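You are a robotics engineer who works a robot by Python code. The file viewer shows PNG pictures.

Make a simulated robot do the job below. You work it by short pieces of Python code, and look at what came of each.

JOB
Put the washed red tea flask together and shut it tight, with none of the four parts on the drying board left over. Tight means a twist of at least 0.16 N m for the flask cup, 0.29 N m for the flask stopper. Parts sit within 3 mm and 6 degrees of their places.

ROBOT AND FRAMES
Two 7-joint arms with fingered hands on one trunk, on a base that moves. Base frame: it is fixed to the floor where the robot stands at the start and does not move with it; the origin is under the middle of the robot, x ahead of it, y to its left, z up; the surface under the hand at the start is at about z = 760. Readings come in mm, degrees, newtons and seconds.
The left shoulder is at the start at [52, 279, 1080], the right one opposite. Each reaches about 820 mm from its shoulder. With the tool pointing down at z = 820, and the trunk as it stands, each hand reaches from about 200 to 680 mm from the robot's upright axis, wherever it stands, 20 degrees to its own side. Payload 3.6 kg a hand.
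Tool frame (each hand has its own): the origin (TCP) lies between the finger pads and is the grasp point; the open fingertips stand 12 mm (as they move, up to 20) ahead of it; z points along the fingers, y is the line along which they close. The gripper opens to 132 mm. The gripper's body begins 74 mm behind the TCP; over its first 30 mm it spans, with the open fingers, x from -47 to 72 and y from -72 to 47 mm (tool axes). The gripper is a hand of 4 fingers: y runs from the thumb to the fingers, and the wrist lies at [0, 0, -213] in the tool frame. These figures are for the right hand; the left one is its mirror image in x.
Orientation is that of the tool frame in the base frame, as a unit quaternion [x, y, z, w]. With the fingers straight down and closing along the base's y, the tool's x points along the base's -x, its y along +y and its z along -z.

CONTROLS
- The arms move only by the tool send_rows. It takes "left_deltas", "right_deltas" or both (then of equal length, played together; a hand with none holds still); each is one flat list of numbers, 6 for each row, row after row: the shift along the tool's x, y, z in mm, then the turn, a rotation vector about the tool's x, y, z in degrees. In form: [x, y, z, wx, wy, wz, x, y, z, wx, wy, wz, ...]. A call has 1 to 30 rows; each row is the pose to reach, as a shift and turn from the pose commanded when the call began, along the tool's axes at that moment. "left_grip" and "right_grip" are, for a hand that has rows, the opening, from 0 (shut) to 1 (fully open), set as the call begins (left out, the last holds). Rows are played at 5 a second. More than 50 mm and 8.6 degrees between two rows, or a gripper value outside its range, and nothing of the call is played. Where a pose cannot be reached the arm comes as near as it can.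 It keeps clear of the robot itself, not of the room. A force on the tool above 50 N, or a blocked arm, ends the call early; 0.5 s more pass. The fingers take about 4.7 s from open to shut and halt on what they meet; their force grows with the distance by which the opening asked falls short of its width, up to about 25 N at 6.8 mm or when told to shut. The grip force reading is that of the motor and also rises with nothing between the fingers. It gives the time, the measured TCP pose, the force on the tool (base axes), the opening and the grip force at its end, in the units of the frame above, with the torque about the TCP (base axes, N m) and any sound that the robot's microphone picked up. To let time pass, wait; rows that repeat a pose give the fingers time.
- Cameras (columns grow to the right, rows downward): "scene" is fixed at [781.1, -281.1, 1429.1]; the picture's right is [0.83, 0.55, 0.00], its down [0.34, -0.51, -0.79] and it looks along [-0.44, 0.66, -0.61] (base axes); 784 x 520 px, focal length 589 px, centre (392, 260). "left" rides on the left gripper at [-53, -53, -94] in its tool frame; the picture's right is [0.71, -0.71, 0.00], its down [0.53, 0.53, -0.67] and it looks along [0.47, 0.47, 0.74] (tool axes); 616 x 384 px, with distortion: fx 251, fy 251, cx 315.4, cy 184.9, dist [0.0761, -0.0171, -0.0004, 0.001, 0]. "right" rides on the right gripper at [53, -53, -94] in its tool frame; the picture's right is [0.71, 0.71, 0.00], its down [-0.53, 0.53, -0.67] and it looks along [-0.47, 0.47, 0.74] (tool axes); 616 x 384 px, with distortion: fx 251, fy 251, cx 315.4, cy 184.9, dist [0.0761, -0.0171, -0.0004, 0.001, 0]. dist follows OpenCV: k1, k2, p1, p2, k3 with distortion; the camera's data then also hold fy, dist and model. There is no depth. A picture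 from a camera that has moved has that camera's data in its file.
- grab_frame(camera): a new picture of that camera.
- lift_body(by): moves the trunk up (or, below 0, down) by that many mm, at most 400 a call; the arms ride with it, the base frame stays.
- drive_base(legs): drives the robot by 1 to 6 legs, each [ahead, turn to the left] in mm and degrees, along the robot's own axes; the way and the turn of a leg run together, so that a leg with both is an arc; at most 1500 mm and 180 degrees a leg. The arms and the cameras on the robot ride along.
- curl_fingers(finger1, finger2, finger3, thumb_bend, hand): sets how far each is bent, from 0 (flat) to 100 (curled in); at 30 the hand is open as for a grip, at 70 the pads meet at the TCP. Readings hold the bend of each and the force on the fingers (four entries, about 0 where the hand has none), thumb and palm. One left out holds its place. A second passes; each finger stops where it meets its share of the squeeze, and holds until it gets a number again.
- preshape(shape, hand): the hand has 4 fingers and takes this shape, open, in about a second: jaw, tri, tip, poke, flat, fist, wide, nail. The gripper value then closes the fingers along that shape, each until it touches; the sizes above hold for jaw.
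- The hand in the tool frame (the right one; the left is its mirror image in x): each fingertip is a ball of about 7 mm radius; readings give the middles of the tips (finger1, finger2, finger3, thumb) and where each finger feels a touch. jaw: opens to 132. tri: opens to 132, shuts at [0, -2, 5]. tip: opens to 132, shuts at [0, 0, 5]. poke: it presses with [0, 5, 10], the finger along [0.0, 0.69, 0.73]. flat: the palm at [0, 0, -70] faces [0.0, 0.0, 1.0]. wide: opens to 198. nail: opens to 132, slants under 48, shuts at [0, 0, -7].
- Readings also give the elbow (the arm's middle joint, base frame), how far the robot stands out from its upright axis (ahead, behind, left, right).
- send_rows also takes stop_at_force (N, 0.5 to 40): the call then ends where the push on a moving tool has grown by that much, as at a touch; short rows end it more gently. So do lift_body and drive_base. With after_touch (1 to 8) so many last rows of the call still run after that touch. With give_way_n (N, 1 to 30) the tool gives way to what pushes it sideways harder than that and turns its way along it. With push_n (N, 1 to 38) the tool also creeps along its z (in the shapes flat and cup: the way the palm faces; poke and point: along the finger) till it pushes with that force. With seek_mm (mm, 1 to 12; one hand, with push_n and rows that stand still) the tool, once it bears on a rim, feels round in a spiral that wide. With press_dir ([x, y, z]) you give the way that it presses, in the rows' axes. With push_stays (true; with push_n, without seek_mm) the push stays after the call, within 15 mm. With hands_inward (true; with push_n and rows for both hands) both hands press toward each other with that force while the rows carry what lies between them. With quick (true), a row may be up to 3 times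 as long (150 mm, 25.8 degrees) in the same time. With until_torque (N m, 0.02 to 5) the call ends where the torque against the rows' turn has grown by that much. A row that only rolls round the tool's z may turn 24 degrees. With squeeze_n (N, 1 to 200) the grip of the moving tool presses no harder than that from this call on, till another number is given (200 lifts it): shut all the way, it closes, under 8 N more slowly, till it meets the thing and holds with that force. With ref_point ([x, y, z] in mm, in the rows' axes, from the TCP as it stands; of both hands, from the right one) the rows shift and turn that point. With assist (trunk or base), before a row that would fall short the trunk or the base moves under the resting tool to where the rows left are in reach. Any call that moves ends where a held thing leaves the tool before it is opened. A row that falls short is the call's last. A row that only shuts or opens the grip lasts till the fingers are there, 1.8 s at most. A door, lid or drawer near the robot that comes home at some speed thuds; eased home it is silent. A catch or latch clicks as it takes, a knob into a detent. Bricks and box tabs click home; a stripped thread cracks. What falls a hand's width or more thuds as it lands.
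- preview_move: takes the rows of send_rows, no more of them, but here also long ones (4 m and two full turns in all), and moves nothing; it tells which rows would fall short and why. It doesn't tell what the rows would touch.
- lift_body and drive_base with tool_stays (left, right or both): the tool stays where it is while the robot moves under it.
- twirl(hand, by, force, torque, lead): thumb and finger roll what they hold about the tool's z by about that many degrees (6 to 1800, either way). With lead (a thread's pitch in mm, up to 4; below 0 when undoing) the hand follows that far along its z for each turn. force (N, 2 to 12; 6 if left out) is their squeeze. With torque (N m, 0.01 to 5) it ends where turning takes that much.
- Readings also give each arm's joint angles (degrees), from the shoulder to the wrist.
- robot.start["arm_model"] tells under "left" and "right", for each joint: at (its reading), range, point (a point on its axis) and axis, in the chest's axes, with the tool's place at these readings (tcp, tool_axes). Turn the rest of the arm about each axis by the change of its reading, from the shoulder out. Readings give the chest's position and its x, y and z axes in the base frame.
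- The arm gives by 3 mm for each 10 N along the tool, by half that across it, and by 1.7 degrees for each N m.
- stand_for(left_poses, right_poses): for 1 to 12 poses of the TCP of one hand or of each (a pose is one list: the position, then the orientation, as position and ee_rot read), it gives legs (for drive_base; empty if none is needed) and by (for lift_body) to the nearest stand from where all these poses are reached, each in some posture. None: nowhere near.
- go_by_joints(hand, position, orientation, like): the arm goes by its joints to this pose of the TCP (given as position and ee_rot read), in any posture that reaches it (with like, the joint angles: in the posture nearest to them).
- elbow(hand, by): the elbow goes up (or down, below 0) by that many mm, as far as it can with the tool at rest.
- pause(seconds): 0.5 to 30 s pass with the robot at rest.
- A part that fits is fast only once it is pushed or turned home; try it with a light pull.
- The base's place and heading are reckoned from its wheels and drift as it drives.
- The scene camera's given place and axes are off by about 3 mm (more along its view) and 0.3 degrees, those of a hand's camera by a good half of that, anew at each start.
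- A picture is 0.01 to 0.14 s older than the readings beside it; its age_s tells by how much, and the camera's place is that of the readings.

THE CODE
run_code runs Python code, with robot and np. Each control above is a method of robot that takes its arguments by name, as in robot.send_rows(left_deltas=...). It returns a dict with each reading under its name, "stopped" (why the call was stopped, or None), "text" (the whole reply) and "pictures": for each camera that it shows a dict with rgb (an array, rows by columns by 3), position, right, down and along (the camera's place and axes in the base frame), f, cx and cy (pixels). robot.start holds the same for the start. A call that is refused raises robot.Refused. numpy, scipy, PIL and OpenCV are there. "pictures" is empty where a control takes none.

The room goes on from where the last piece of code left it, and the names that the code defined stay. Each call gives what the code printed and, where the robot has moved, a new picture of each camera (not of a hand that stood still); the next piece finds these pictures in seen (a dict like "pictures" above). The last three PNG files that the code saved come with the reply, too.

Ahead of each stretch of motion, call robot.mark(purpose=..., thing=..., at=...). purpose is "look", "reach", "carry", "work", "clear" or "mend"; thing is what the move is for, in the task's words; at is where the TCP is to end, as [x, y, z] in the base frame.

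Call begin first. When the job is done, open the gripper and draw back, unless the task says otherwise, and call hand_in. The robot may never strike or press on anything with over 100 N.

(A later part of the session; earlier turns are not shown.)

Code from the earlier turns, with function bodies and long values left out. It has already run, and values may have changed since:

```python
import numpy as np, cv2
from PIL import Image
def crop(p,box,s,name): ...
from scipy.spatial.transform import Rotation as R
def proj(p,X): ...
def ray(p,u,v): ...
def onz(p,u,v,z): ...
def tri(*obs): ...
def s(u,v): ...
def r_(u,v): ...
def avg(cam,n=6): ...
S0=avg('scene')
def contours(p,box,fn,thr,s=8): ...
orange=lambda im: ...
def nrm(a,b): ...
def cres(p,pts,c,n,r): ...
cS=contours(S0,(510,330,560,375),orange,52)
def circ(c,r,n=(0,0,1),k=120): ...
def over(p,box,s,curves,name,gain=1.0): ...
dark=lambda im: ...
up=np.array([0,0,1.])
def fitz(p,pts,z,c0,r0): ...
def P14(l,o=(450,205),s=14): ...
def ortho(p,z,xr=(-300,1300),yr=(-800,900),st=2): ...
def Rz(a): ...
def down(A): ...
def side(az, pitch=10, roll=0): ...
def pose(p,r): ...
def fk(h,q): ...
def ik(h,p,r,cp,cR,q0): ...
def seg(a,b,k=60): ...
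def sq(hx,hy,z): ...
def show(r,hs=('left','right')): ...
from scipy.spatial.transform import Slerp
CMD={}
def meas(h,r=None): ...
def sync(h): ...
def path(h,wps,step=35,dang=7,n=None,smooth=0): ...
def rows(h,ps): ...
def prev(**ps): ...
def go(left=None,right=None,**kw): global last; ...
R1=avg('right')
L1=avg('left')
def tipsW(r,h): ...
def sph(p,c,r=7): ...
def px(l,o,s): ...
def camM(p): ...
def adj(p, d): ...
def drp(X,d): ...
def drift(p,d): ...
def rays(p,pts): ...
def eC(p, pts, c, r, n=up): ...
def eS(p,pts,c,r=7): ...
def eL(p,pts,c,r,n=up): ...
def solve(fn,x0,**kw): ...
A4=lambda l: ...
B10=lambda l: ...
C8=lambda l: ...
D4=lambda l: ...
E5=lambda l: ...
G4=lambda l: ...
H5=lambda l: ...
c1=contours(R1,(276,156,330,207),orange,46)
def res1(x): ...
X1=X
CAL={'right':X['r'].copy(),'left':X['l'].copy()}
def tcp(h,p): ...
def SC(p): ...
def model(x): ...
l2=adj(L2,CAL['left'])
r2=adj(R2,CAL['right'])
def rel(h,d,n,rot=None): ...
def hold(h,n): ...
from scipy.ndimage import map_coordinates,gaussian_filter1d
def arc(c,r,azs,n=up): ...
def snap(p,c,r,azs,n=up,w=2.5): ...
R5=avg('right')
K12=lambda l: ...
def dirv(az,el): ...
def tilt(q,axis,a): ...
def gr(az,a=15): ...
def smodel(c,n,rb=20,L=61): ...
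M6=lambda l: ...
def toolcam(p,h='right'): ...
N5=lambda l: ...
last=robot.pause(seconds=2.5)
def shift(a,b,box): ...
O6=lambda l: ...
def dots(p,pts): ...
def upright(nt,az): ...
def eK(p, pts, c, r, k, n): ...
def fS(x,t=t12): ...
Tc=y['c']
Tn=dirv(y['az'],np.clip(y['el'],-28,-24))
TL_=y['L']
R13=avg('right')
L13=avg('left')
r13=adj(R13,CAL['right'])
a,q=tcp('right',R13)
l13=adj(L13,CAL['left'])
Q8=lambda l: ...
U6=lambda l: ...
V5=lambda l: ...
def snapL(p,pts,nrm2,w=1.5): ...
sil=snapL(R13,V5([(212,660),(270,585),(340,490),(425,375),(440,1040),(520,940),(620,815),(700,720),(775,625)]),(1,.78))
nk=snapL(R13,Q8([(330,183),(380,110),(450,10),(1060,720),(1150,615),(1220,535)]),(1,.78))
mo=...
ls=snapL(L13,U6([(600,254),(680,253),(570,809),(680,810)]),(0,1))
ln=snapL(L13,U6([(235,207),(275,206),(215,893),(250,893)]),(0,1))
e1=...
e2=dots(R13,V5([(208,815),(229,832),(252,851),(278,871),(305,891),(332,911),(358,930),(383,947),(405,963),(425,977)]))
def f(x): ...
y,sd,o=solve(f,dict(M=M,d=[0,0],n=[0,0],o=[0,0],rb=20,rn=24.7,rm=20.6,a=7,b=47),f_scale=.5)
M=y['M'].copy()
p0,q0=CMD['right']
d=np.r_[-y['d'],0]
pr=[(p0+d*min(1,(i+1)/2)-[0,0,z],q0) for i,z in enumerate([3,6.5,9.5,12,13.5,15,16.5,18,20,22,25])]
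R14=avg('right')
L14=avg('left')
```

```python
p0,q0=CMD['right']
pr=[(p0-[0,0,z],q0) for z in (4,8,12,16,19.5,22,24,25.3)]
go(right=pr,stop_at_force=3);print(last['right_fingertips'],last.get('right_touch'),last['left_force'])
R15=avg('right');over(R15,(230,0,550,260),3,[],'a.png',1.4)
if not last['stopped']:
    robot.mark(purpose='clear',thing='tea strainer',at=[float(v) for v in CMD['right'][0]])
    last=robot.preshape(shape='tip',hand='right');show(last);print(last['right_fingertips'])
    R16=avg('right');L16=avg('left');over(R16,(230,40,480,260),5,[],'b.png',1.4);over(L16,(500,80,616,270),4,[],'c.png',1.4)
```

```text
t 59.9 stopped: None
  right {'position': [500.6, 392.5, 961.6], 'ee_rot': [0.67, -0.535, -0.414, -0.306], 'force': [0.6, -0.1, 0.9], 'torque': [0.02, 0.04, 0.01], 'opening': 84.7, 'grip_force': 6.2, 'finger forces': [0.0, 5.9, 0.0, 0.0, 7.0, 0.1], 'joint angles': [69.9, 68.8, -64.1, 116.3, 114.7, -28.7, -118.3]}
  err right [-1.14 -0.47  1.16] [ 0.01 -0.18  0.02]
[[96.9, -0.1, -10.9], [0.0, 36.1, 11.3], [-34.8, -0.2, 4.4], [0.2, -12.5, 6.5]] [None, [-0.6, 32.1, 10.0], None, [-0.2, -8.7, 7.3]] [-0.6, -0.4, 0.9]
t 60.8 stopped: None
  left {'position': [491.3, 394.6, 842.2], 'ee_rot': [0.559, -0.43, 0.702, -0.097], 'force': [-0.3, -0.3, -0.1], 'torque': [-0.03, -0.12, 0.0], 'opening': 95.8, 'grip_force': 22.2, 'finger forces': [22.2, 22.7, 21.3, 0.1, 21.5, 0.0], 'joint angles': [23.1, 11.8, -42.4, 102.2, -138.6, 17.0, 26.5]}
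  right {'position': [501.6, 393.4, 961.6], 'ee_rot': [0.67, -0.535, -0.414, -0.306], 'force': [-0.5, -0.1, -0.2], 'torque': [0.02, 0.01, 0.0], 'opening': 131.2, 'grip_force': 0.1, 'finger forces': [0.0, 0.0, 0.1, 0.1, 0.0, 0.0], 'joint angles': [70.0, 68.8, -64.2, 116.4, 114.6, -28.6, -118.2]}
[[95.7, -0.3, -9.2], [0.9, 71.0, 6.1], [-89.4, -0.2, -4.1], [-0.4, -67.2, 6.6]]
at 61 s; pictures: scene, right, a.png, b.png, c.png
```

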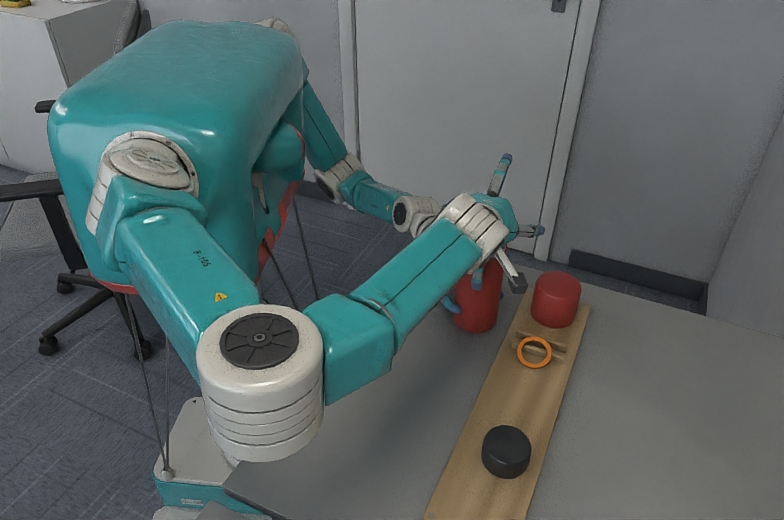

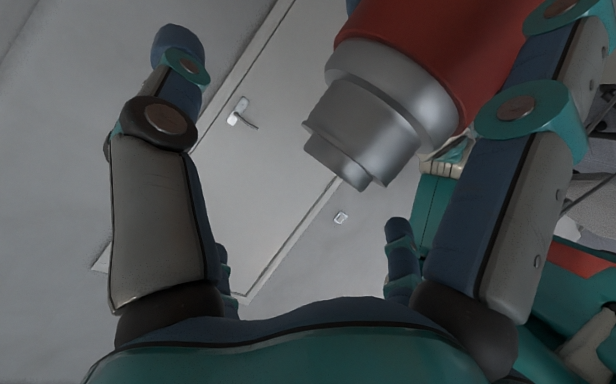

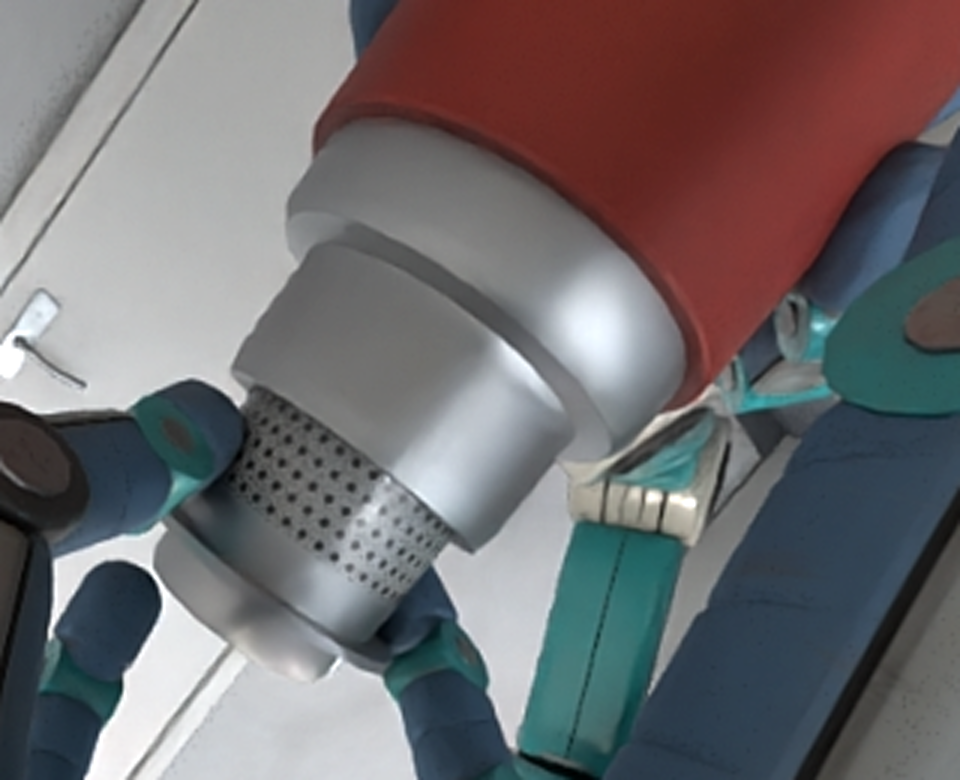

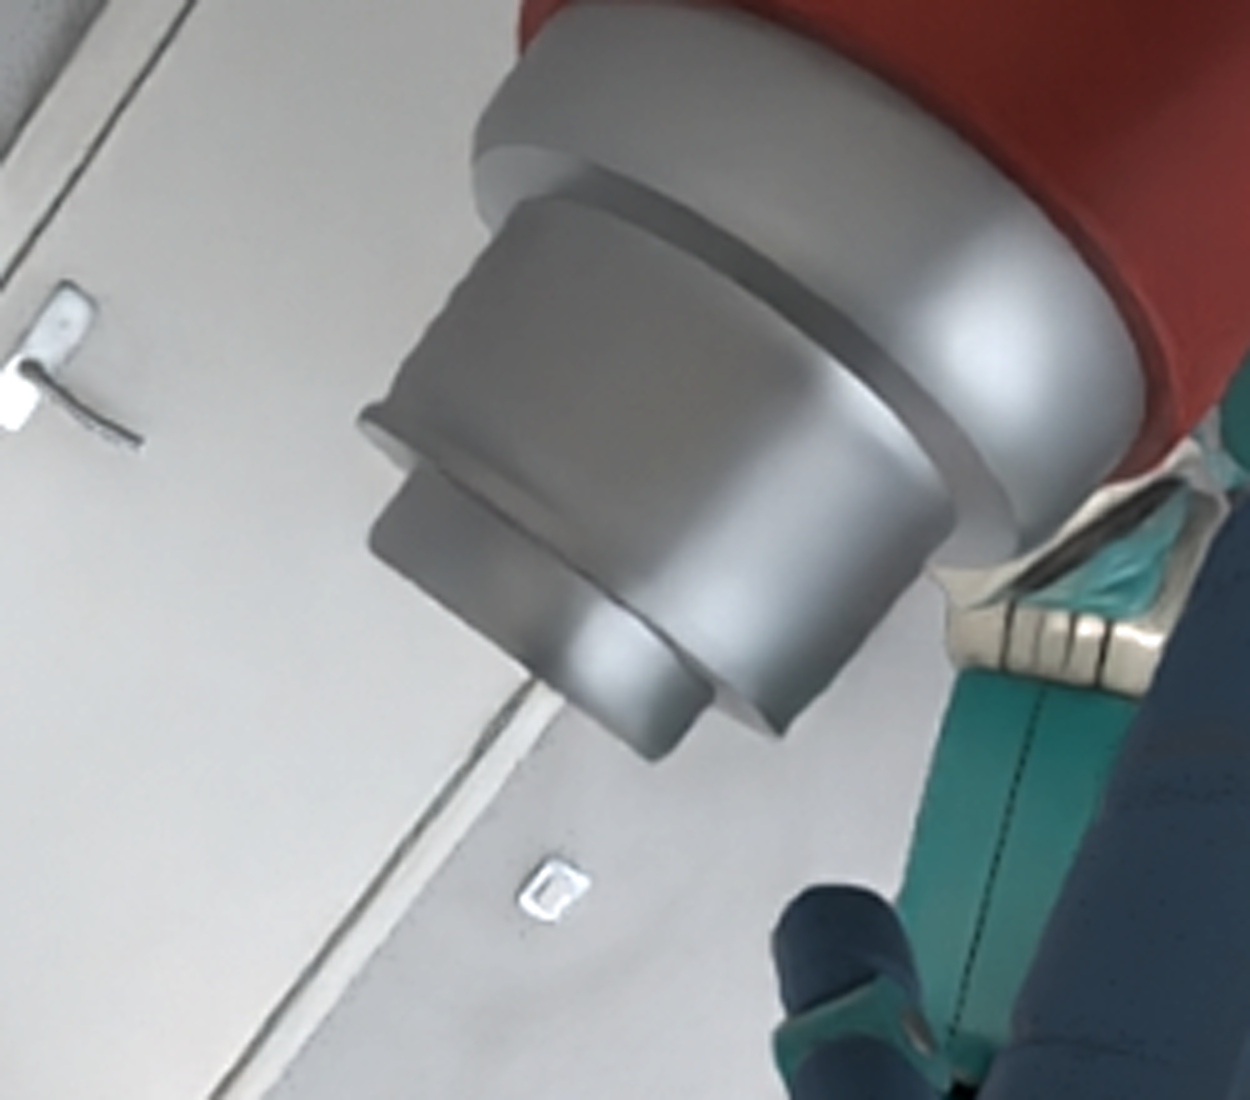

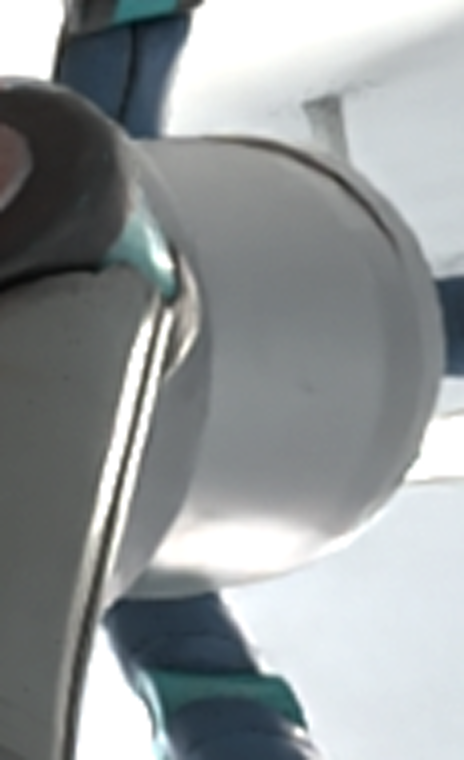

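```python
r16=adj(R16,CAL['right']);W5=lambda l:px(l,(230,40),5)
def f(x):
    m=x['M'];s=m+x['d']
    return [(m-M[:2])/1,x['d']/.6,eL(r16,W5([(500,228),(450,295),(400,370),(810,705),(870,628),(920,570)]),(*m,935),25.3),eL(r16,W5([(410,477),(380,515),(705,712),(680,745)]),(*s,950),x['rc']),
     eC(r16,W5([(370,545),(450,615),(530,675),(600,725),(655,762)]),(*s,x['zc']),x['rc']),eC(r16,W5([(358,420),(380,448),(783,737),(750,727)]),(*s,x['zf']),x['rf']),
     eC(r16,W5([(520,203),(570,195),(660,235),(780,315),(880,410),(955,510)]),(*m,x['zsh']),25.3),eC(r16,W5([(473,165),(520,143),(600,165),(720,235),(860,350),(970,465),(1018,540)]),(*m,x['zsh']),x['rsh']),
     eC(r16,W5([(790,30),(900,95),(1020,190),(1110,300),(1145,400)]),(*m,x['zr']),x['rsh'])]
y,sd,o=solve(f,dict(M=M[:2],d=[0,0],rc=17.3,zc=956,zf=947,rf=25.3,zsh=922,rsh=31,zr=908),f_scale=.5);print({k:np.round(v,2).tolist() for k,v in y.items()},o.fun.std(),tcp('right',R16)[0])
PROF=y
r1=adj(R1,CAL['right']);r5=adj(R5,CAL['right']);s0=SC(S0);l1=adj(L1,CAL['left'])
c5=contours(R5,(264,74,312,124),orange,55)
L7=lambda l:px(l,(160,0),7);F6=lambda l:px(l,(230,30),6);S14=lambda l:px(l,(500,320),14);E2=lambda l:px(l,(200,40),5)
def ringsil(p,pts,G,n,r,t,outer):
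    e=np.array([eC(p,pts,G+s*t/2*n,r,n) for s in (-1,1)]);return e.min(0) if outer else e.max(0)
def eLn(p,pts,c,d):
    v=np.array(c,float)-p['position'];m=np.cross(rays(p,pts),d);m/=np.linalg.norm(m,axis=1)[:,None];return (m@v)/np.linalg.norm(v)*p['f']
def sh(p,o):p=dict(p);p['position']=p['position']+o;return p
def f(x):
    n=nrm(*x['n']);G=x['G'];u=dirv(x['az'],0);v=np.cross(up,u);a5=sh(r5,x['o5']);a1=sh(r1,x['o1']);a2=sh(r2,x['o2']);b2=sh(l2,x['ol']);ss=sh(s0,x['os'])
    P_=lambda s,z:np.r_[(G+s*v)[:2],z];zt=x['zb']+x['h'];s1_,s2_,w=x['s1'],x['s2'],x['w']
    e=[x['o5']/1,x['o1']/1,x['o2']/1,x['ol']/2,x['os']/1,(x['zb']-770)/1.5]
    for p,c,k in ((ss,cS,40),(a1,c1,40),(a5,c5,40)):e+=[ringsil(p,c[0][::k],G,n,x['ro'],x['t'],1),ringsil(p,c[1][::k],G,n,x['ri'],x['t'],0)]
    e+=[ringsil(a2,E2([(440,730),(510,711),(590,742),(636,825),(600,912),(510,955),(430,932)]),G,n,x['ro'],x['t'],1),ringsil(a2,E2([(455,760),(510,745),(572,772),(600,832),(570,897),(505,922),(440,902)]),G,n,x['ri'],x['t'],0)]
    e+=[ringsil(b2,L7([(537,60),(528,250),(513,450),(490,565),(467,540),(470,400),(476,220),(487,40)]),G,n,x['ro'],x['t'],1)]
    e+=[eLn(b2,L7([(185,20),(177,200)]),P_(s2_+w,x['zb']),u),eLn(b2,L7([(320,30),(308,360)]),P_(s2_+w,zt),u),eLn(b2,L7([(357,60),(343,380)]),P_(s2_,zt),u),eLn(b2,L7([(448,150),(440,400),(430,540)]),P_(s1_+w,zt),u),eLn(b2,L7([(315,450),(312,540)]),P_(s1_+w,x['zb']),u)]
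    e+=[eLn(ss,S14([(230,245),(920,460)]),P_(s2_,x['zb']),u),eLn(ss,S14([(245,175),(915,395)]),P_(s2_,zt),u),eLn(ss,S14([(370,385),(600,455),(840,538)]),P_(s1_,zt),u)]
    e+=[eLn(a1,C8([(90,1130),(560,1188)]),P_(s2_,x['zb']),u),eLn(a1,C8([(90,1172),(560,1228)]),P_(s2_,zt),u),eLn(a1,C8([(280,1085),(480,1107)]),P_(s1_+w,zt),u),eLn(a1,C8([(100,1003),(300,1028),(480,1047)]),P_(s1_,x['zb']),u),eLn(a2,E2([(440,862),(570,872),(670,878)]),P_(s1_+w,zt),u),eLn(a5,F6([(290,455),(400,475),(495,490)]),P_(s1_+w,zt),u)]
    st_=np.hypot(*n[:2]);e+=[(G[2]-x['ro']*st_-x['t']/2*n[2]-x['zb'])/.4,((P_(s1_,zt)-G)@n+x['t']/2)/.4,(n@u)/.005]
    return e
Y,sd,o=solve(f,dict(G=X1['G'],n=[.07,-.42],az=10,ro=25,ri=19,t=4,zb=770,h=12,s1=3,s2=27,w=6,o5=[0,0,0],o1=[0,0,0],o2=[0,0,0],ol=[0,0,0],os=[0,0,0]),f_scale=.5)
print({k:np.round(v,2).tolist() for k,v in Y.items()},o.fun.std());print({k:np.round(v,2).tolist() for k,v in sd.items()})
def rmodel(x):
    n=nrm(*x['n']);G=x['G'];u=dirv(x['az'],0);v=np.cross(up,u);out=[circ(G+s*x['t']/2*n,r,n,60) for s in (-1,1) for r in (x['ro'],x['ri'])]
    for s in (x['s1'],x['s1']+x['w'],x['s2'],x['s2']+x['w']):
        c=np.r_[(G+s*v)[:2],x['zb']+x['h']];out.append(seg(c-35*u,c+42*u,40))
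    return out
over(sh(r5,Y['o5']),(240,65,330,140),10,rmodel(Y),'a.png',1.3);over(sh(l2,Y['ol']),(170,0,270,100),8,rmodel(Y),'b.png',1.5)
```

```text
code14:30: RuntimeWarning: invalid value encountered in sqrt
  sd=np.sqrt(np.diag(np.linalg.pinv(o.jac.T@o.jac)));return un(o.x),un(sd),o
{'M': [492.12, 393.71], 'd': [0.16, 0.15], 'rc': 18.41, 'zc': -2330100.38, 'zf': 948.59, 'rf': 25.48, 'zsh': 924.76, 'rsh': 31.38, 'zr': 910.44} 0.6377196034847677 [502.57 393.3  961.86]
{'G': [608.59, 360.86, 780.99], 'n': [0.07, -0.41], 'az': 9.62, 'ro': 24.58, 'ri': 19.69, 't': 4.2, 'zb': 769.61, 'h': 10.64, 's1': 4.81, 's2': 30.51, 'w': 5.75, 'o5': [-2.1, 0.67, 0.06], 'o1': [-0.01, -0.34, -0.19], 'o2': [0.07, 0.16, 0.48], 'ol': [0.24, -0.58, 0.69], 'os': [0.55, -0.15, -0.24]} 0.4606945845694161
{'G': [0.81, 1.33, 1.28], 'n': [0.01, 0.02], 'az': 1.09, 'ro': 0.24, 'ri': 0.25, 't': 0.63, 'zb': 1.28, 'h': 0.62, 's1': 0.96, 's2': 0.84, 'w': 1.15, 'o5': [0.85, 1.06, 0.97], 'o1': [0.74, 0.95, 0.91], 'o2': [0.77, 0.92, 1.07], 'ol': [2.07, 2.31, 1.81], 'os': [0.85, 0.9, 0.96]}
at 61 s; pictures: a.png, b.png
```

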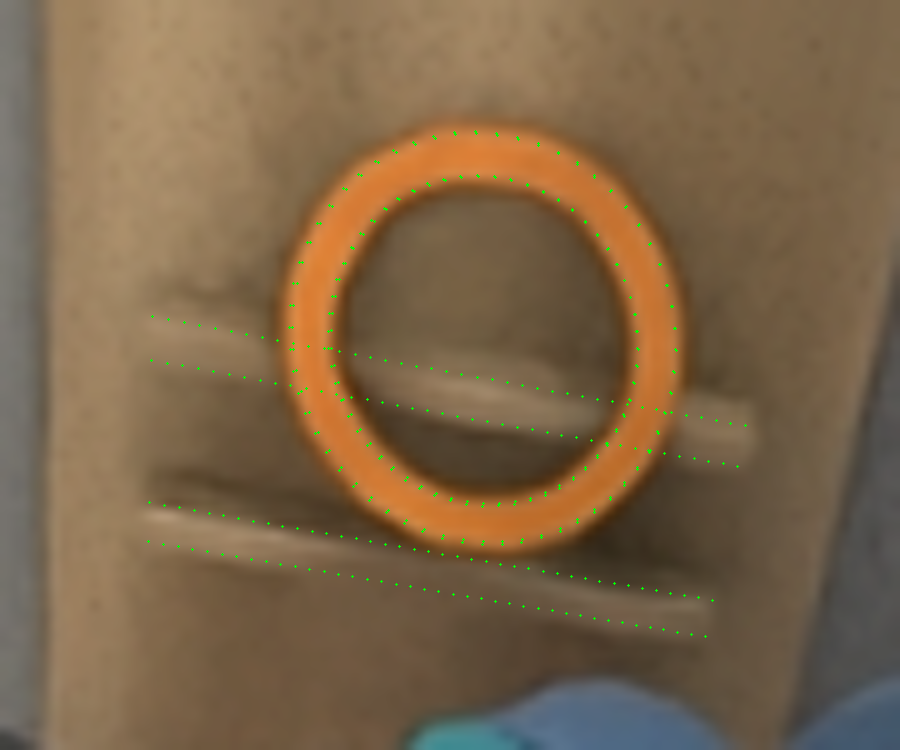

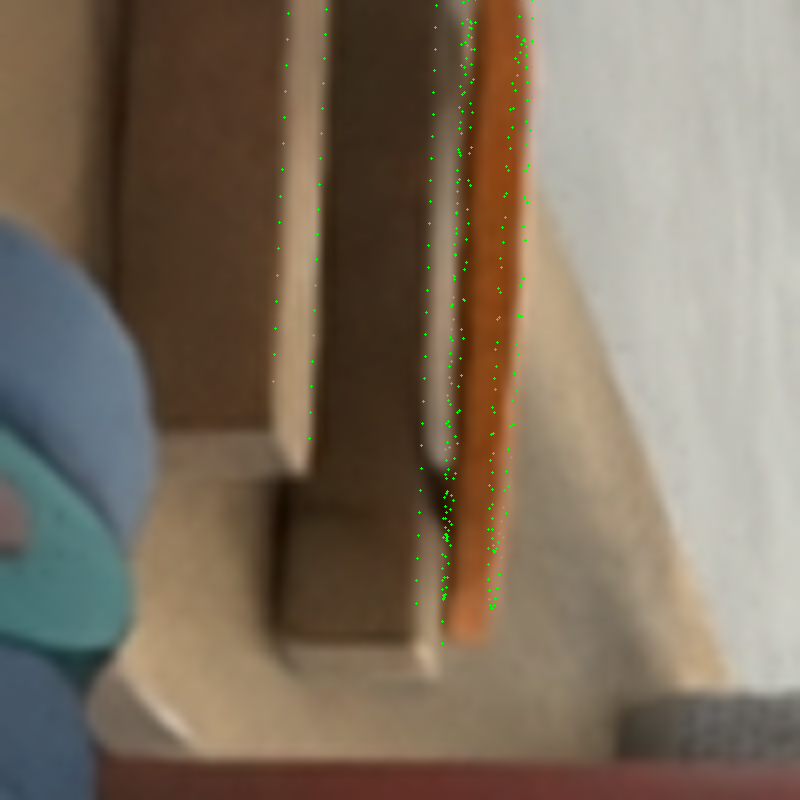

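```python
t1=toolcam(R1);d_=ray(t1,143,112);print('thumb knuckle',t1['position']+d_*(9-t1['position'][0])/d_[0])
G=Y['G'].copy();Gn=nrm(*Y['n']);gu=dirv(Y['az'],0);gv=np.cross(up,gu)
Rr_=down(Y['az']+315);print(Rr_.as_matrix().T)
CMD['right']=((tcp('right',R16)[0]+meas('right')[0])/2,CMD['right'][1])
p0,q0=CMD['right'];sl=Slerp([0,1],R.concatenate([q0,Rr_]))
top=np.r_[(G-8*gv)[:2],930]
pr=path('right',[(p0+[8,-25,30],sl(.2)),((560,345,1000),sl(.7)),((598,350,970),sl(.95)),(top,Rr_)],step=24,dang=6.5,smooth=1)
T=np.array([[96,0,-9],[0,73,5],[-96,0,-9],[0,-73,5.]])
for p,q in pr:
    w=p+q.apply(T);print(p.round(),w[:,2].round(),np.linalg.norm(w[:,:2]-M[:2],axis=1).round())
r=prev(right=pr);assert r['text'].startswith('every row is in reach')
robot.mark(purpose='reach',thing='sealing ring',at=[float(v) for v in G-3*gv+[0,0,4]])
go(right=pr)
last=robot.preshape(shape='jaw',hand='right')
pr=path('right',[(np.r_[(G-6*gv)[:2],860],Rr_)],n=7)+[(np.r_[(G-5*gv)[:2],z],Rr_) for z in (851,843,836,830)]
go(right=pr,right_grip=88/132);print(last['right_fingertips'])
S17=avg('scene');R17=avg('right');L17=avg('left');r17=adj(R17,CAL['right']);print(tcp('right',R17)[0])
over(r17,(220,40,420,220),6,rmodel(Y),'a.png',1.3);over(L17,(150,0,400,110),6,[],'b.png',1.5)
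```

```text
thumb knuckle [  9.   -59.16 -41.9 ]
[[ 0.17 -0.99 -0.  ]
 [-0.99 -0.17  0.  ]
 [ 0.    0.   -1.  ]]
[506. 381. 977.] [ 903.  977. 1061.  972.] [79. 63. 33. 85.]
[512. 370. 989.] [ 922.  988. 1067.  983.] [98. 63. 33. 91.]
[521. 363. 994.] [ 935.  992. 1065.  987.] [115.  61.  37. 100.]
[531. 358. 995.] [ 945.  994. 1059.  989.] [129.  58.  44. 111.]
[542. 354. 997.] [ 957.  995. 1053.  991.] [143.  57.  51. 123.]
[552. 349. 998.] [ 968.  995. 1045.  992.] [155.  58.  59. 135.]
[564. 347. 995.] [ 975.  991. 1032.  989.] [166.  59.  70. 147.]
[579. 347. 985.] [ 976.  981. 1012.  979.] [175.  60.  84. 162.]
[593. 349. 971.] [972. 966. 987. 965.] [182.  64.  98. 176.]
[603. 351. 952.] [958. 947. 964. 947.] [187.  67. 108. 185.]
[610. 353. 930.] [939. 925. 939. 925.] [191.  71. 115. 192.]
every row is in reach
right fingertips at the last pose, as now bent (base frame): [[627.0, 258.0, 938.0], [541.0, 341.0, 923.0], [595.0, 441.0, 933.0], [678.0, 365.0, 922.0]]
t 61.4 stopped: stopped in row 1 (right hand): the held thing left the tool; the commanded pose is now the measured one
  right {'position': [505.8, 381.3, 973.5], 'ee_rot': [0.686, -0.55, -0.384, -0.282], 'force': [-0.7, -0.4, 0.5], 'torque': [0.01, -0.03, 0.0], 'opening': 130.6, 'grip_force': 0.2, 'finger forces': [0.0, 0.1, 0.1, 0.0, 0.1, 0.0], 'joint angles': [74.2, 70.6, -64.6, 116.2, 114.5, -34.6, -114.5]}
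  err right [0. 0. 0.] [0. 0. 0.]
t 65.0 stopped: None
  right {'position': [612.0, 357.3, 829.8], 'ee_rot': [0.765, -0.644, 0.001, 0.0], 'force': [-0.4, -1.2, 0.0], 'torque': [0.04, -0.02, -0.04], 'opening': 87.7, 'grip_force': 0.1, 'finger forces': [0.1, 0.0, 0.0, 0.0, 0.1, 0.0], 'joint angles': [91.7, 43.6, -89.5, 79.3, 98.7, -75.6, -108.4]}
  err right [ 2.58  1.37 -0.2 ] [-0.07 -0.09  0.19]
[[51.4, -0.3, 5.2], [-0.3, 50.6, 5.1], [-49.5, 0.0, 4.5], [-0.6, -51.5, 4.8]]
[611.23 357.94 830.23]
at 65 s; pictures: scene, right, a.png, b.png
```

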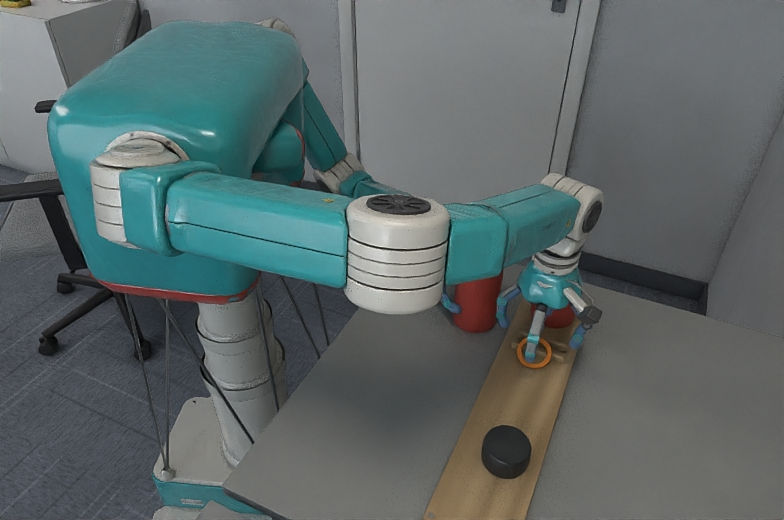

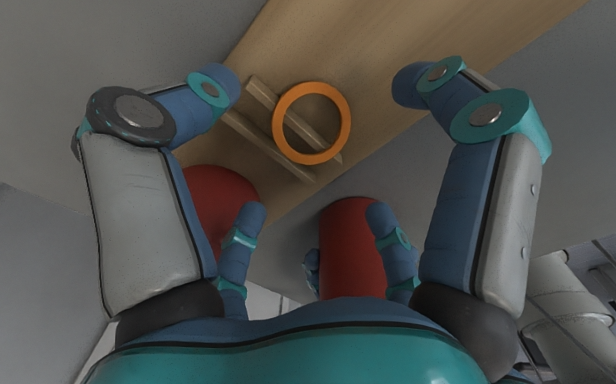

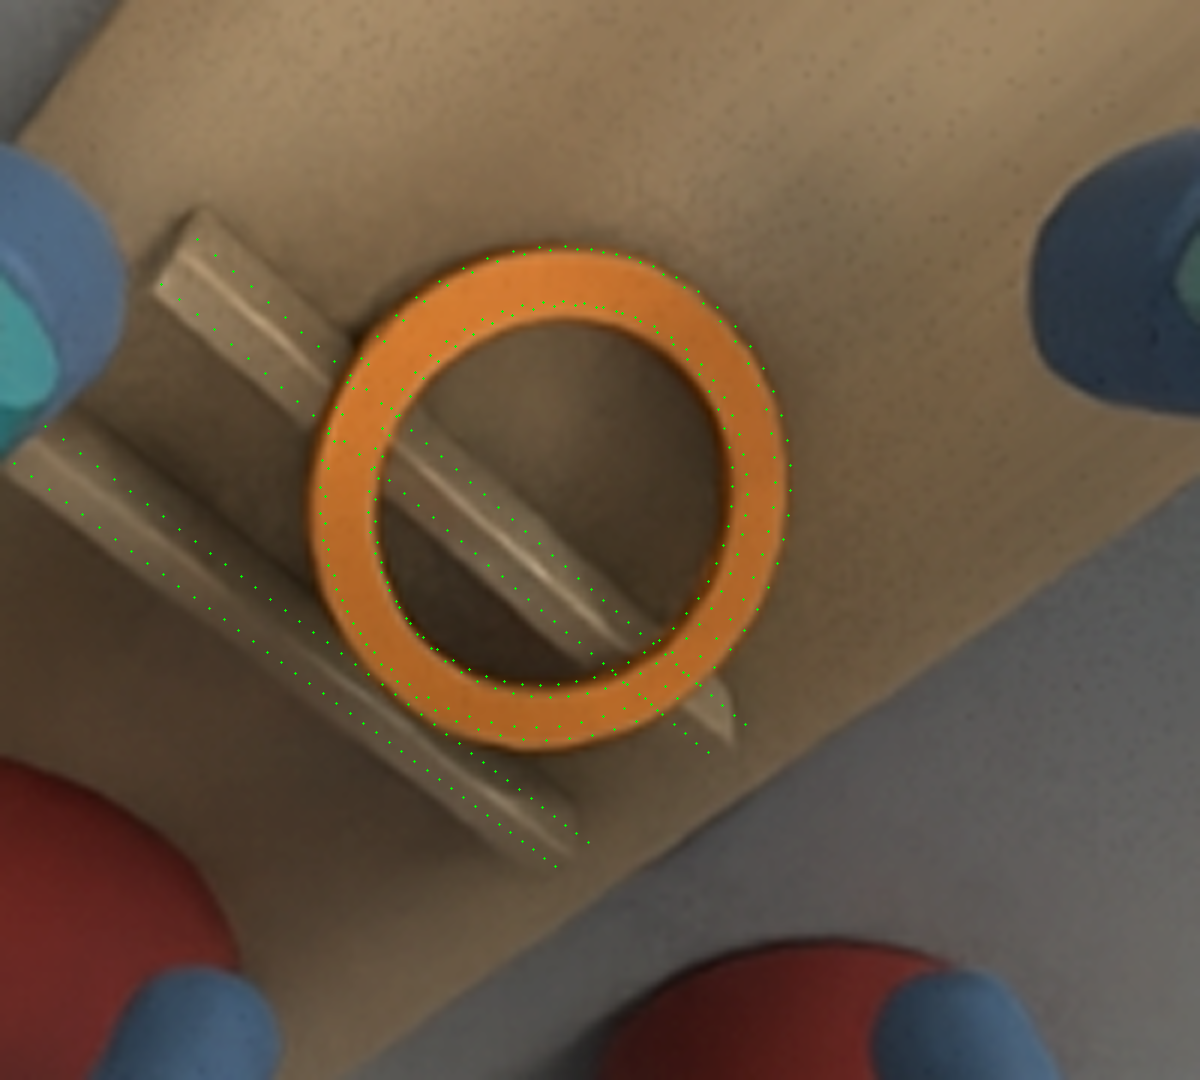

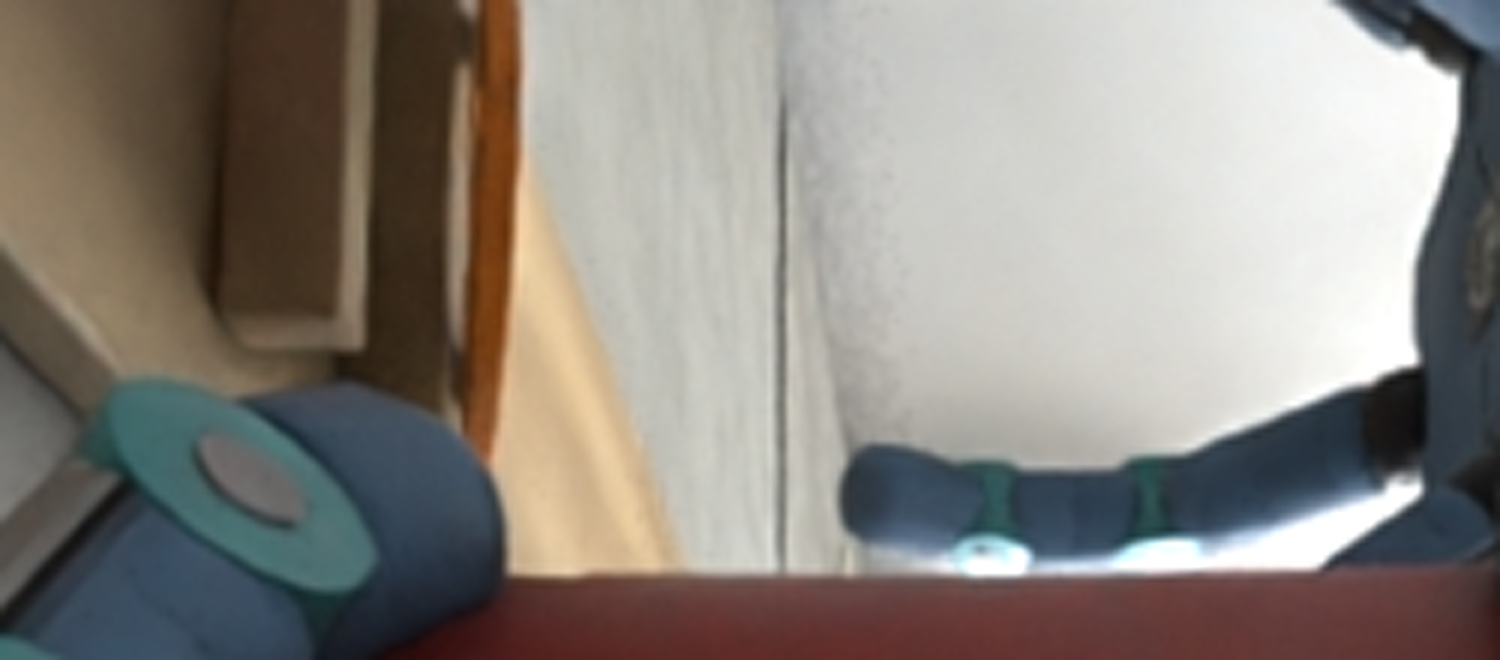

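```python
show(last,['left']);print(last['left_fingertips'])
Image.fromarray(np.vstack([L16['rgb'],L17['rgb']])).resize((1232,1536),Image.BICUBIC).save('a.png')
sv=CMD['right'];CMD['right']=(np.array([505.8,381.3,973.5]),R.from_quat([0.686,-0.55,-0.384,-0.282]))
pp=path('right',[(np.r_[(G-6*gv)[:2],860],Rr_)],n=28);pp=[CMD['right']]+pp;CMD['right']=sv
def frad(z):return np.where(z>958,0,np.where(z>948,18,np.where(z>925,25.4,np.where(z>910,31.4,35.5))))
for i,(p,q) in enumerate(pp[::2]):
    rr=73-14*0.1*i;w=p+q.apply([[rr,0,5],[0,rr,5],[0,60,-41],[-rr,0,5]]);print(i,(np.linalg.norm(w[:,:2]-M[:2],axis=1)-frad(w[:,2]-4)-[7,7,10,7]).round(1))
```

```text
t 65.0 stopped: None
  left {'position': [491.1, 394.3, 842.1], 'ee_rot': [0.558, -0.429, 0.704, -0.096], 'force': [0.7, -0.1, -0.4], 'torque': [-0.01, -0.09, 0.05], 'opening': 95.8, 'grip_force': 21.4, 'finger forces': [23.0, 22.9, 21.8, 0.0, 21.7, 0.0], 'joint angles': [23.0, 11.8, -42.5, 102.2, -138.6, 16.8, 26.4]}
[[-53.2, -0.7, 6.7], [0.0, 55.1, 5.9], [54.5, 0.4, 5.7], [0.6, -56.0, 6.2]]
0 [ 9.6 56.5 59.8 24. ]
1 [18.  49.3 56.5 27.1]
2 [26.4 24.6 53.7 30.9]
3 [34.7 11.4 51.3 35.2]
4 [42.9  6.6 49.5 40. ]
5 [50.9  3.6 48.4 45.1]
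6 [58.7 -3.4 29.8 32.5]
7 [66.3 -2.1 30.  30.8]
8 [73.6 -2.9 23.4 36.8]
9 [80.8  2.1 24.9 36.9]
10 [87.8  8.2 27.1 39.3]
11 [94.6 15.1 23.8 45.9]
12 [101.2  22.5  27.1  52.8]
13 [107.6  30.4  26.8  59.9]
14 [114.   38.4  31.   67.2]
at 65 s; pictures: a.png
```

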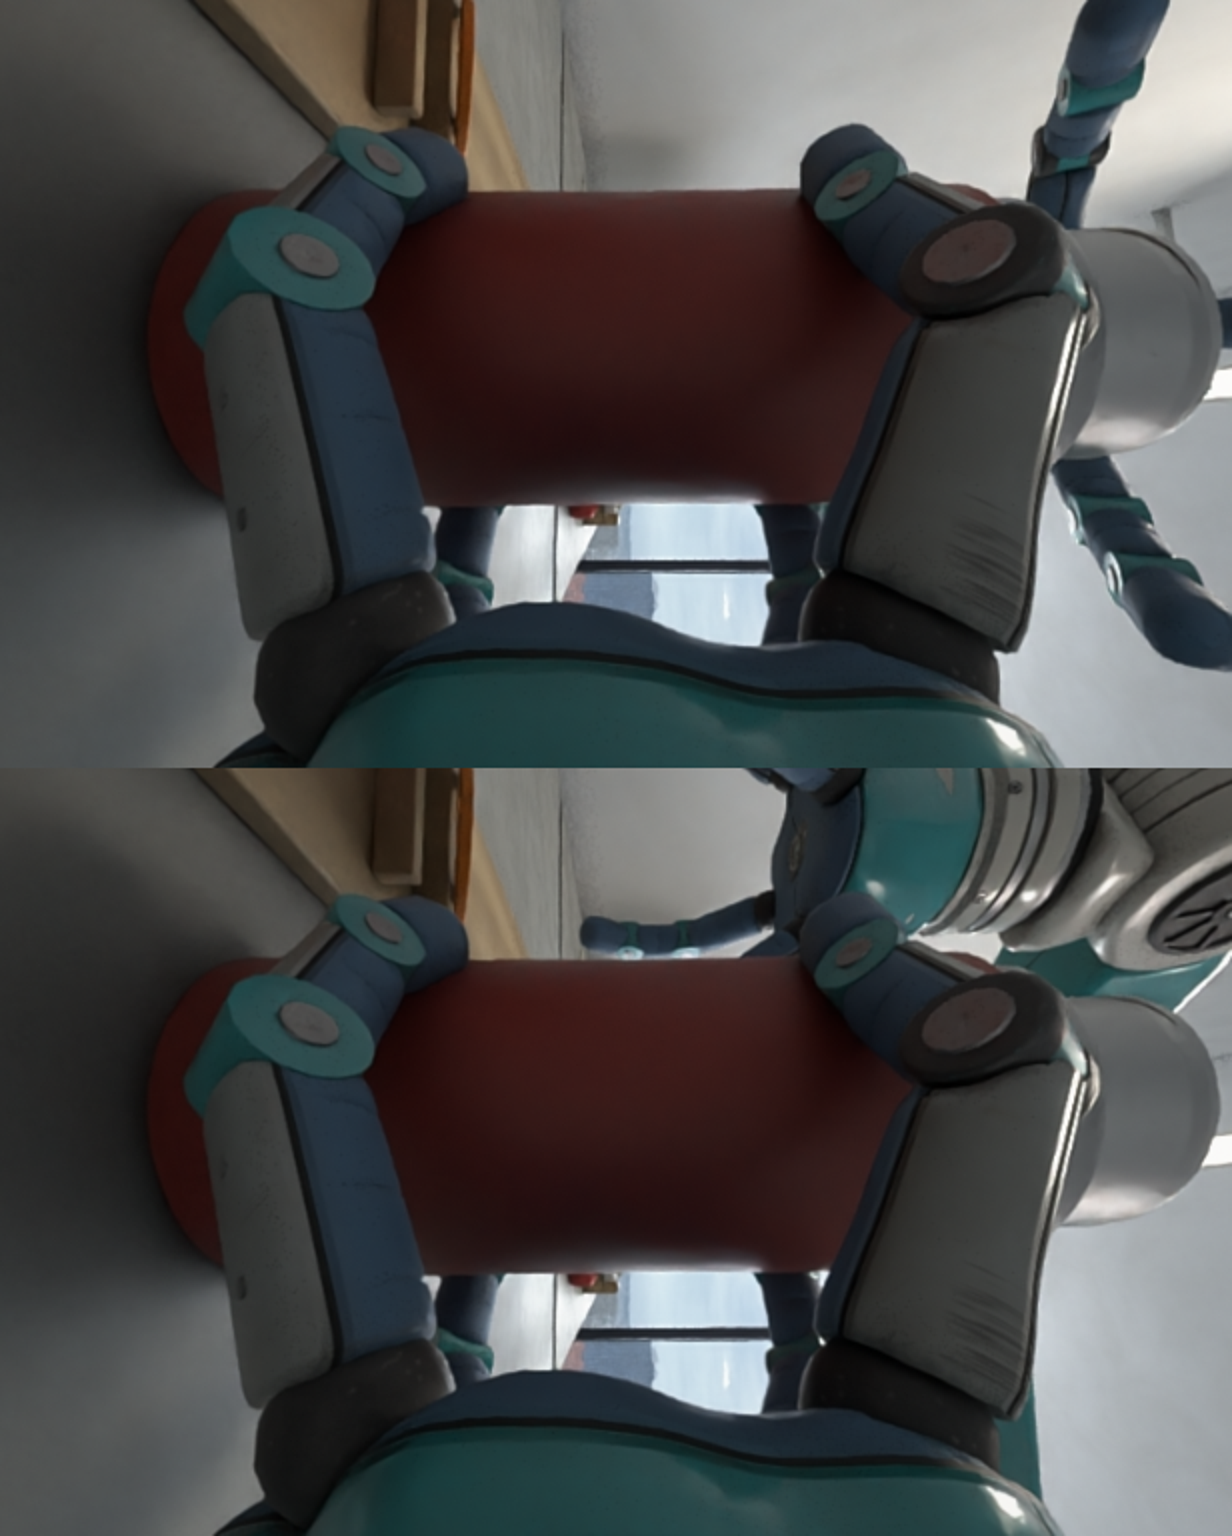

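```python
def gos(**k):
    r=go(**k)
    if r['stopped']: raise RuntimeError('stopped: '+r['stopped'])
    return r
f0=f
c17=contours(R17,(268,76,358,170),orange,55);Z6=lambda l:px(l,(220,40),6)
def f(x):
    n=nrm(*x['n']);G=x['G'];u=dirv(x['az'],0);v=np.cross(up,u);P_=lambda s,z:np.r_[(G+s*v)[:2],z];zt=x['zb']+x['h'];p=sh(r17,x['o17'])
    return f0(x)+[x['o17']/.8,ringsil(p,c17[0][::50],G,n,x['ro'],x['t'],1),ringsil(p,c17[1][::50],G,n,x['ri'],x['t'],0),
      2*eLn(p,Z6([(195,265),(300,360),(440,482),(600,622)]),P_(x['s1'],zt),u),2*eLn(p,Z6([(160,293),(300,418),(400,506),(580,662)]),P_(x['s1']+x['w'],zt),u),2*eLn(p,Z6([(205,210),(340,340),(440,432),(640,622)]),P_(x['s1'],x['zb']),u)]
Y2,sd,o=solve(f,dict(Y,o17=[0,0,0]),f_scale=.5)
print({k:np.round(v,2).tolist() for k,v in Y2.items()},o.fun.std());print({k:np.round(v,2).tolist() for k,v in sd.items()});print([np.round(e,1) for e in f(Y2)[-3:]])
over(sh(r17,Y2['o17']),(220,60,380,200),6,rmodel(Y2),'a.png',1.3)
last=robot.curl_fingers(finger2=52,thumb_bend=52,hand='right');print(last['right_fingertips'],last['right_bend'],last['stopped'])
```

```text
{'G': [608.31, 361.45, 780.59], 'n': [0.06, -0.41], 'az': 9.06, 'ro': 24.63, 'ri': 19.82, 't': 3.65, 'zb': 769.46, 'h': 10.46, 's1': 6.25, 's2': 30.84, 'w': 4.81, 'o5': [-2.36, 1.09, 0.16], 'o1': [-0.16, -0.12, -0.04], 'o2': [0.02, 0.24, 0.65], 'ol': [0.26, -0.84, -0.05], 'os': [0.43, 0.02, -0.04], 'o17': [0.16, -0.35, -0.18]} 0.5645731436859147
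{'G': [0.66, 1.01, 1.08], 'n': [0.01, 0.02], 'az': 0.5, 'ro': 0.21, 'ri': 0.19, 't': 0.72, 'zb': 1.13, 'h': 0.54, 's1': 0.36, 's2': 0.87, 'w': 0.33, 'o5': [0.72, 0.91, 1.03], 'o1': [0.62, 0.79, 0.81], 'o2': [0.71, 0.99, 1.13], 'ol': [2.09, 2.62, 1.46], 'os': [0.73, 0.83, 0.83], 'o17': [0.61, 0.82, 0.74]}
[array([ 0.3,  0.5, -0.2, -0.8]), array([-0.6,  0. ,  0.3,  0.4]), array([-0.7,  0.4,  0.4,  2.2])]
[[51.4, -0.3, 5.2], [0.4, 37.1, 5.1], [-49.5, 0.0, 4.5], [0.3, -36.5, 4.8]] [43.0, 52.0, 43.0, 52.0] None
at 66 s; pictures: scene, right, a.png
```

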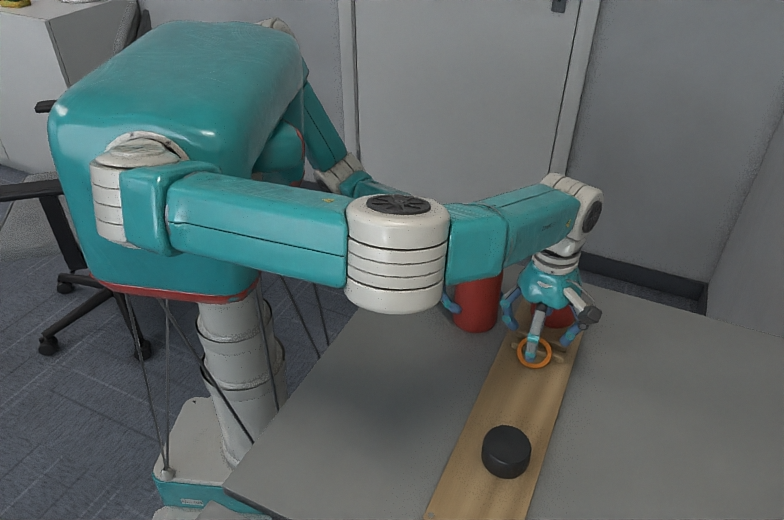

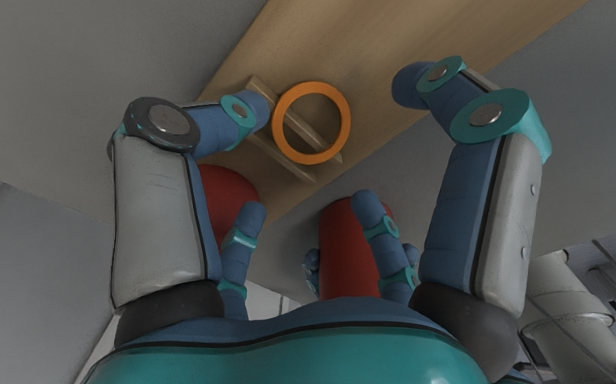

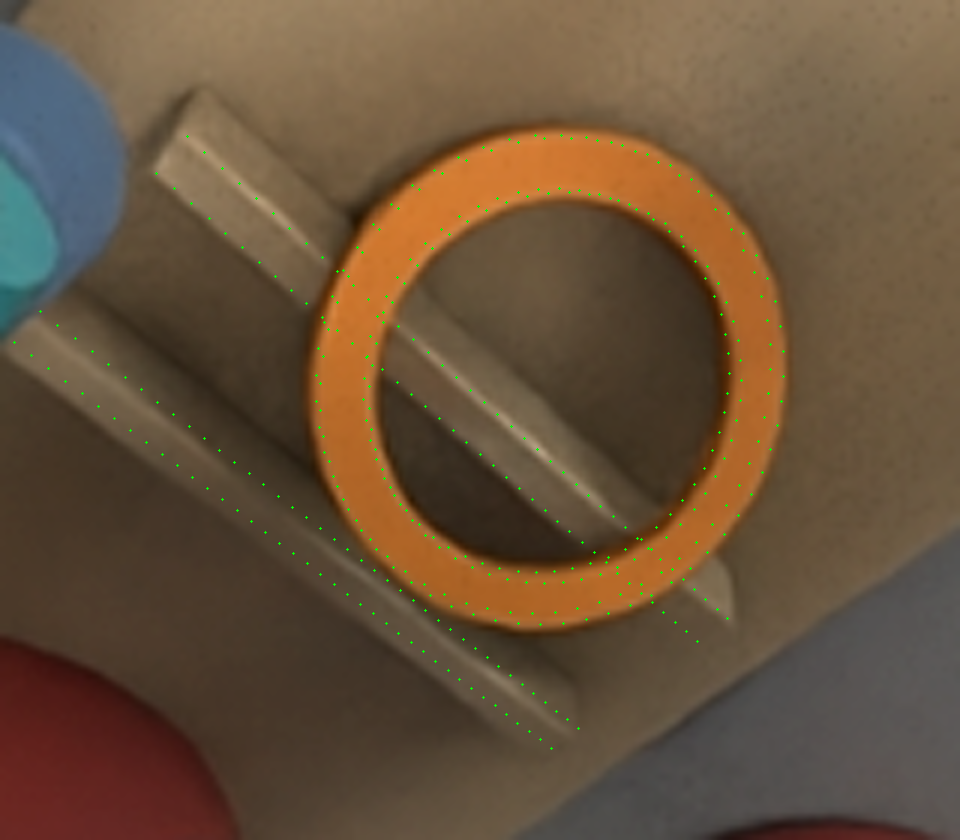

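```python
G=Y2['G'].copy();Gn=nrm(*Y2['n']);gu=dirv(Y2['az'],0);gv=np.cross(up,gu);Rr_=down(Y2['az']+315-.2)
CMD['right']=(tcp('right',R17)[0]+Y2['o17'],CMD['right'][1])
tg=np.r_[(G-2.3*gv)[:2],785]
robot.mark(purpose='reach',thing='sealing ring',at=[float(v) for v in tg])
pr=path('right',[(tg+[0,0,20],Rr_)],n=5)+[(tg+[0,0,z],Rr_) for z in (15,10.5,7,4.5,3)]
gos(right=pr,stop_at_force=3)
def ringfit(P_,guess,n0,box,excl=(),thr=55,fixn=False,prior=None):
    t=toolcam(P_);n0=np.array(n0);n0=n0*np.sign(n0[2]);cs=contours(P_,box,orange,thr);pts=np.vstack(cs[:3])[::10]
    for (u,v,rr) in excl:pts=pts[np.hypot(pts[:,0]-u,pts[:,1]-v)>rr]
    x=dict(G=guess,n=n0[:2]/n0[2])
    for tol in (6,3,1.5):
        n=nrm(*x['n']);eo=ringsil(t,pts,x['G'],n,Y2['ro'],Y2['t'],1);ei=ringsil(t,pts,x['G'],n,Y2['ri'],Y2['t'],0)
        po=pts[(np.abs(eo)<tol)&(np.abs(eo)<np.abs(ei))];pi=pts[(np.abs(ei)<tol)&(np.abs(ei)<np.abs(eo))]
        x,sd,o=solve(lambda x:[ringsil(t,po,x['G'],nrm(*x['n']),Y2['ro'],Y2['t'],1),ringsil(t,pi,x['G'],nrm(*x['n']),Y2['ri'],Y2['t'],0),(x['n']-n0[:2]/n0[2])*(1e4 if fixn else 1)],x,f_scale=.5)
    n=nrm(*x['n']);print('ring',x['G'],'tilt',np.degrees(np.arctan(x['n'])),len(po),len(pi),round(o.fun.std(),2));return x['G'],n
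def ringc(G,n):return [circ(G+s*Y2['t']/2*n,r,n,70) for s in (-1,1) for r in (Y2['ro'],Y2['ri'])]
R18=avg('right');L18=avg('left');S18=avg('scene');a,q=tcp('right',R18);print(a,last['right_fingertips'])
g18,n18=ringfit(R18,q.inv().apply(G-a),q.inv().apply(Gn),(250,95,385,215));ringfit(R18,g18,q.inv().apply(Gn),(250,95,385,215),fixn=True);print(q.inv().apply(G-a))
t=toolcam(R18);over(t,(200,70,420,240),6,ringc(g18,n18)+[sph(t,np.array(c),6.8) for c in last['right_fingertips']],'a.png',1.4)
over(L18,(170,0,330,110),7,[],'b.png',1.6);over(S18,(490,315,590,385),10,[],'c.png',1.4)
```

```text
t 68.8 stopped: None
  right {'position': [605.9, 358.9, 788.1], 'ee_rot': [0.759, -0.651, -0.001, -0.001], 'force': [0.5, 0.5, 0.5], 'torque': [0.03, 0.01, 0.0], 'opening': 47.7, 'grip_force': 0.0, 'finger forces': [0.0, 0.0, 0.0, 0.0, 0.1, 0.0], 'joint angles': [87.9, 41.3, -90.4, 78.2, 95.7, -72.4, -106.6]}
  err right [-2.78 -0.28  0.1 ] [ 0.16  0.01 -0.1 ]
[606.71 359.48 788.74] [[51.4, -0.3, 5.2], [0.4, 37.1, 5.1], [-49.5, 0.0, 4.5], [0.3, -36.5, 4.8]]
ring [-2.57 -1.6   8.97] tilt [-22.36  -2.04] 220 90 0.54
ring [-2.98 -1.32  9.71] tilt [-22.34   0.01] 220 88 0.58
[-1.7  -1.9   8.15]
at 69 s; pictures: scene, right, a.png, b.png, c.png
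```

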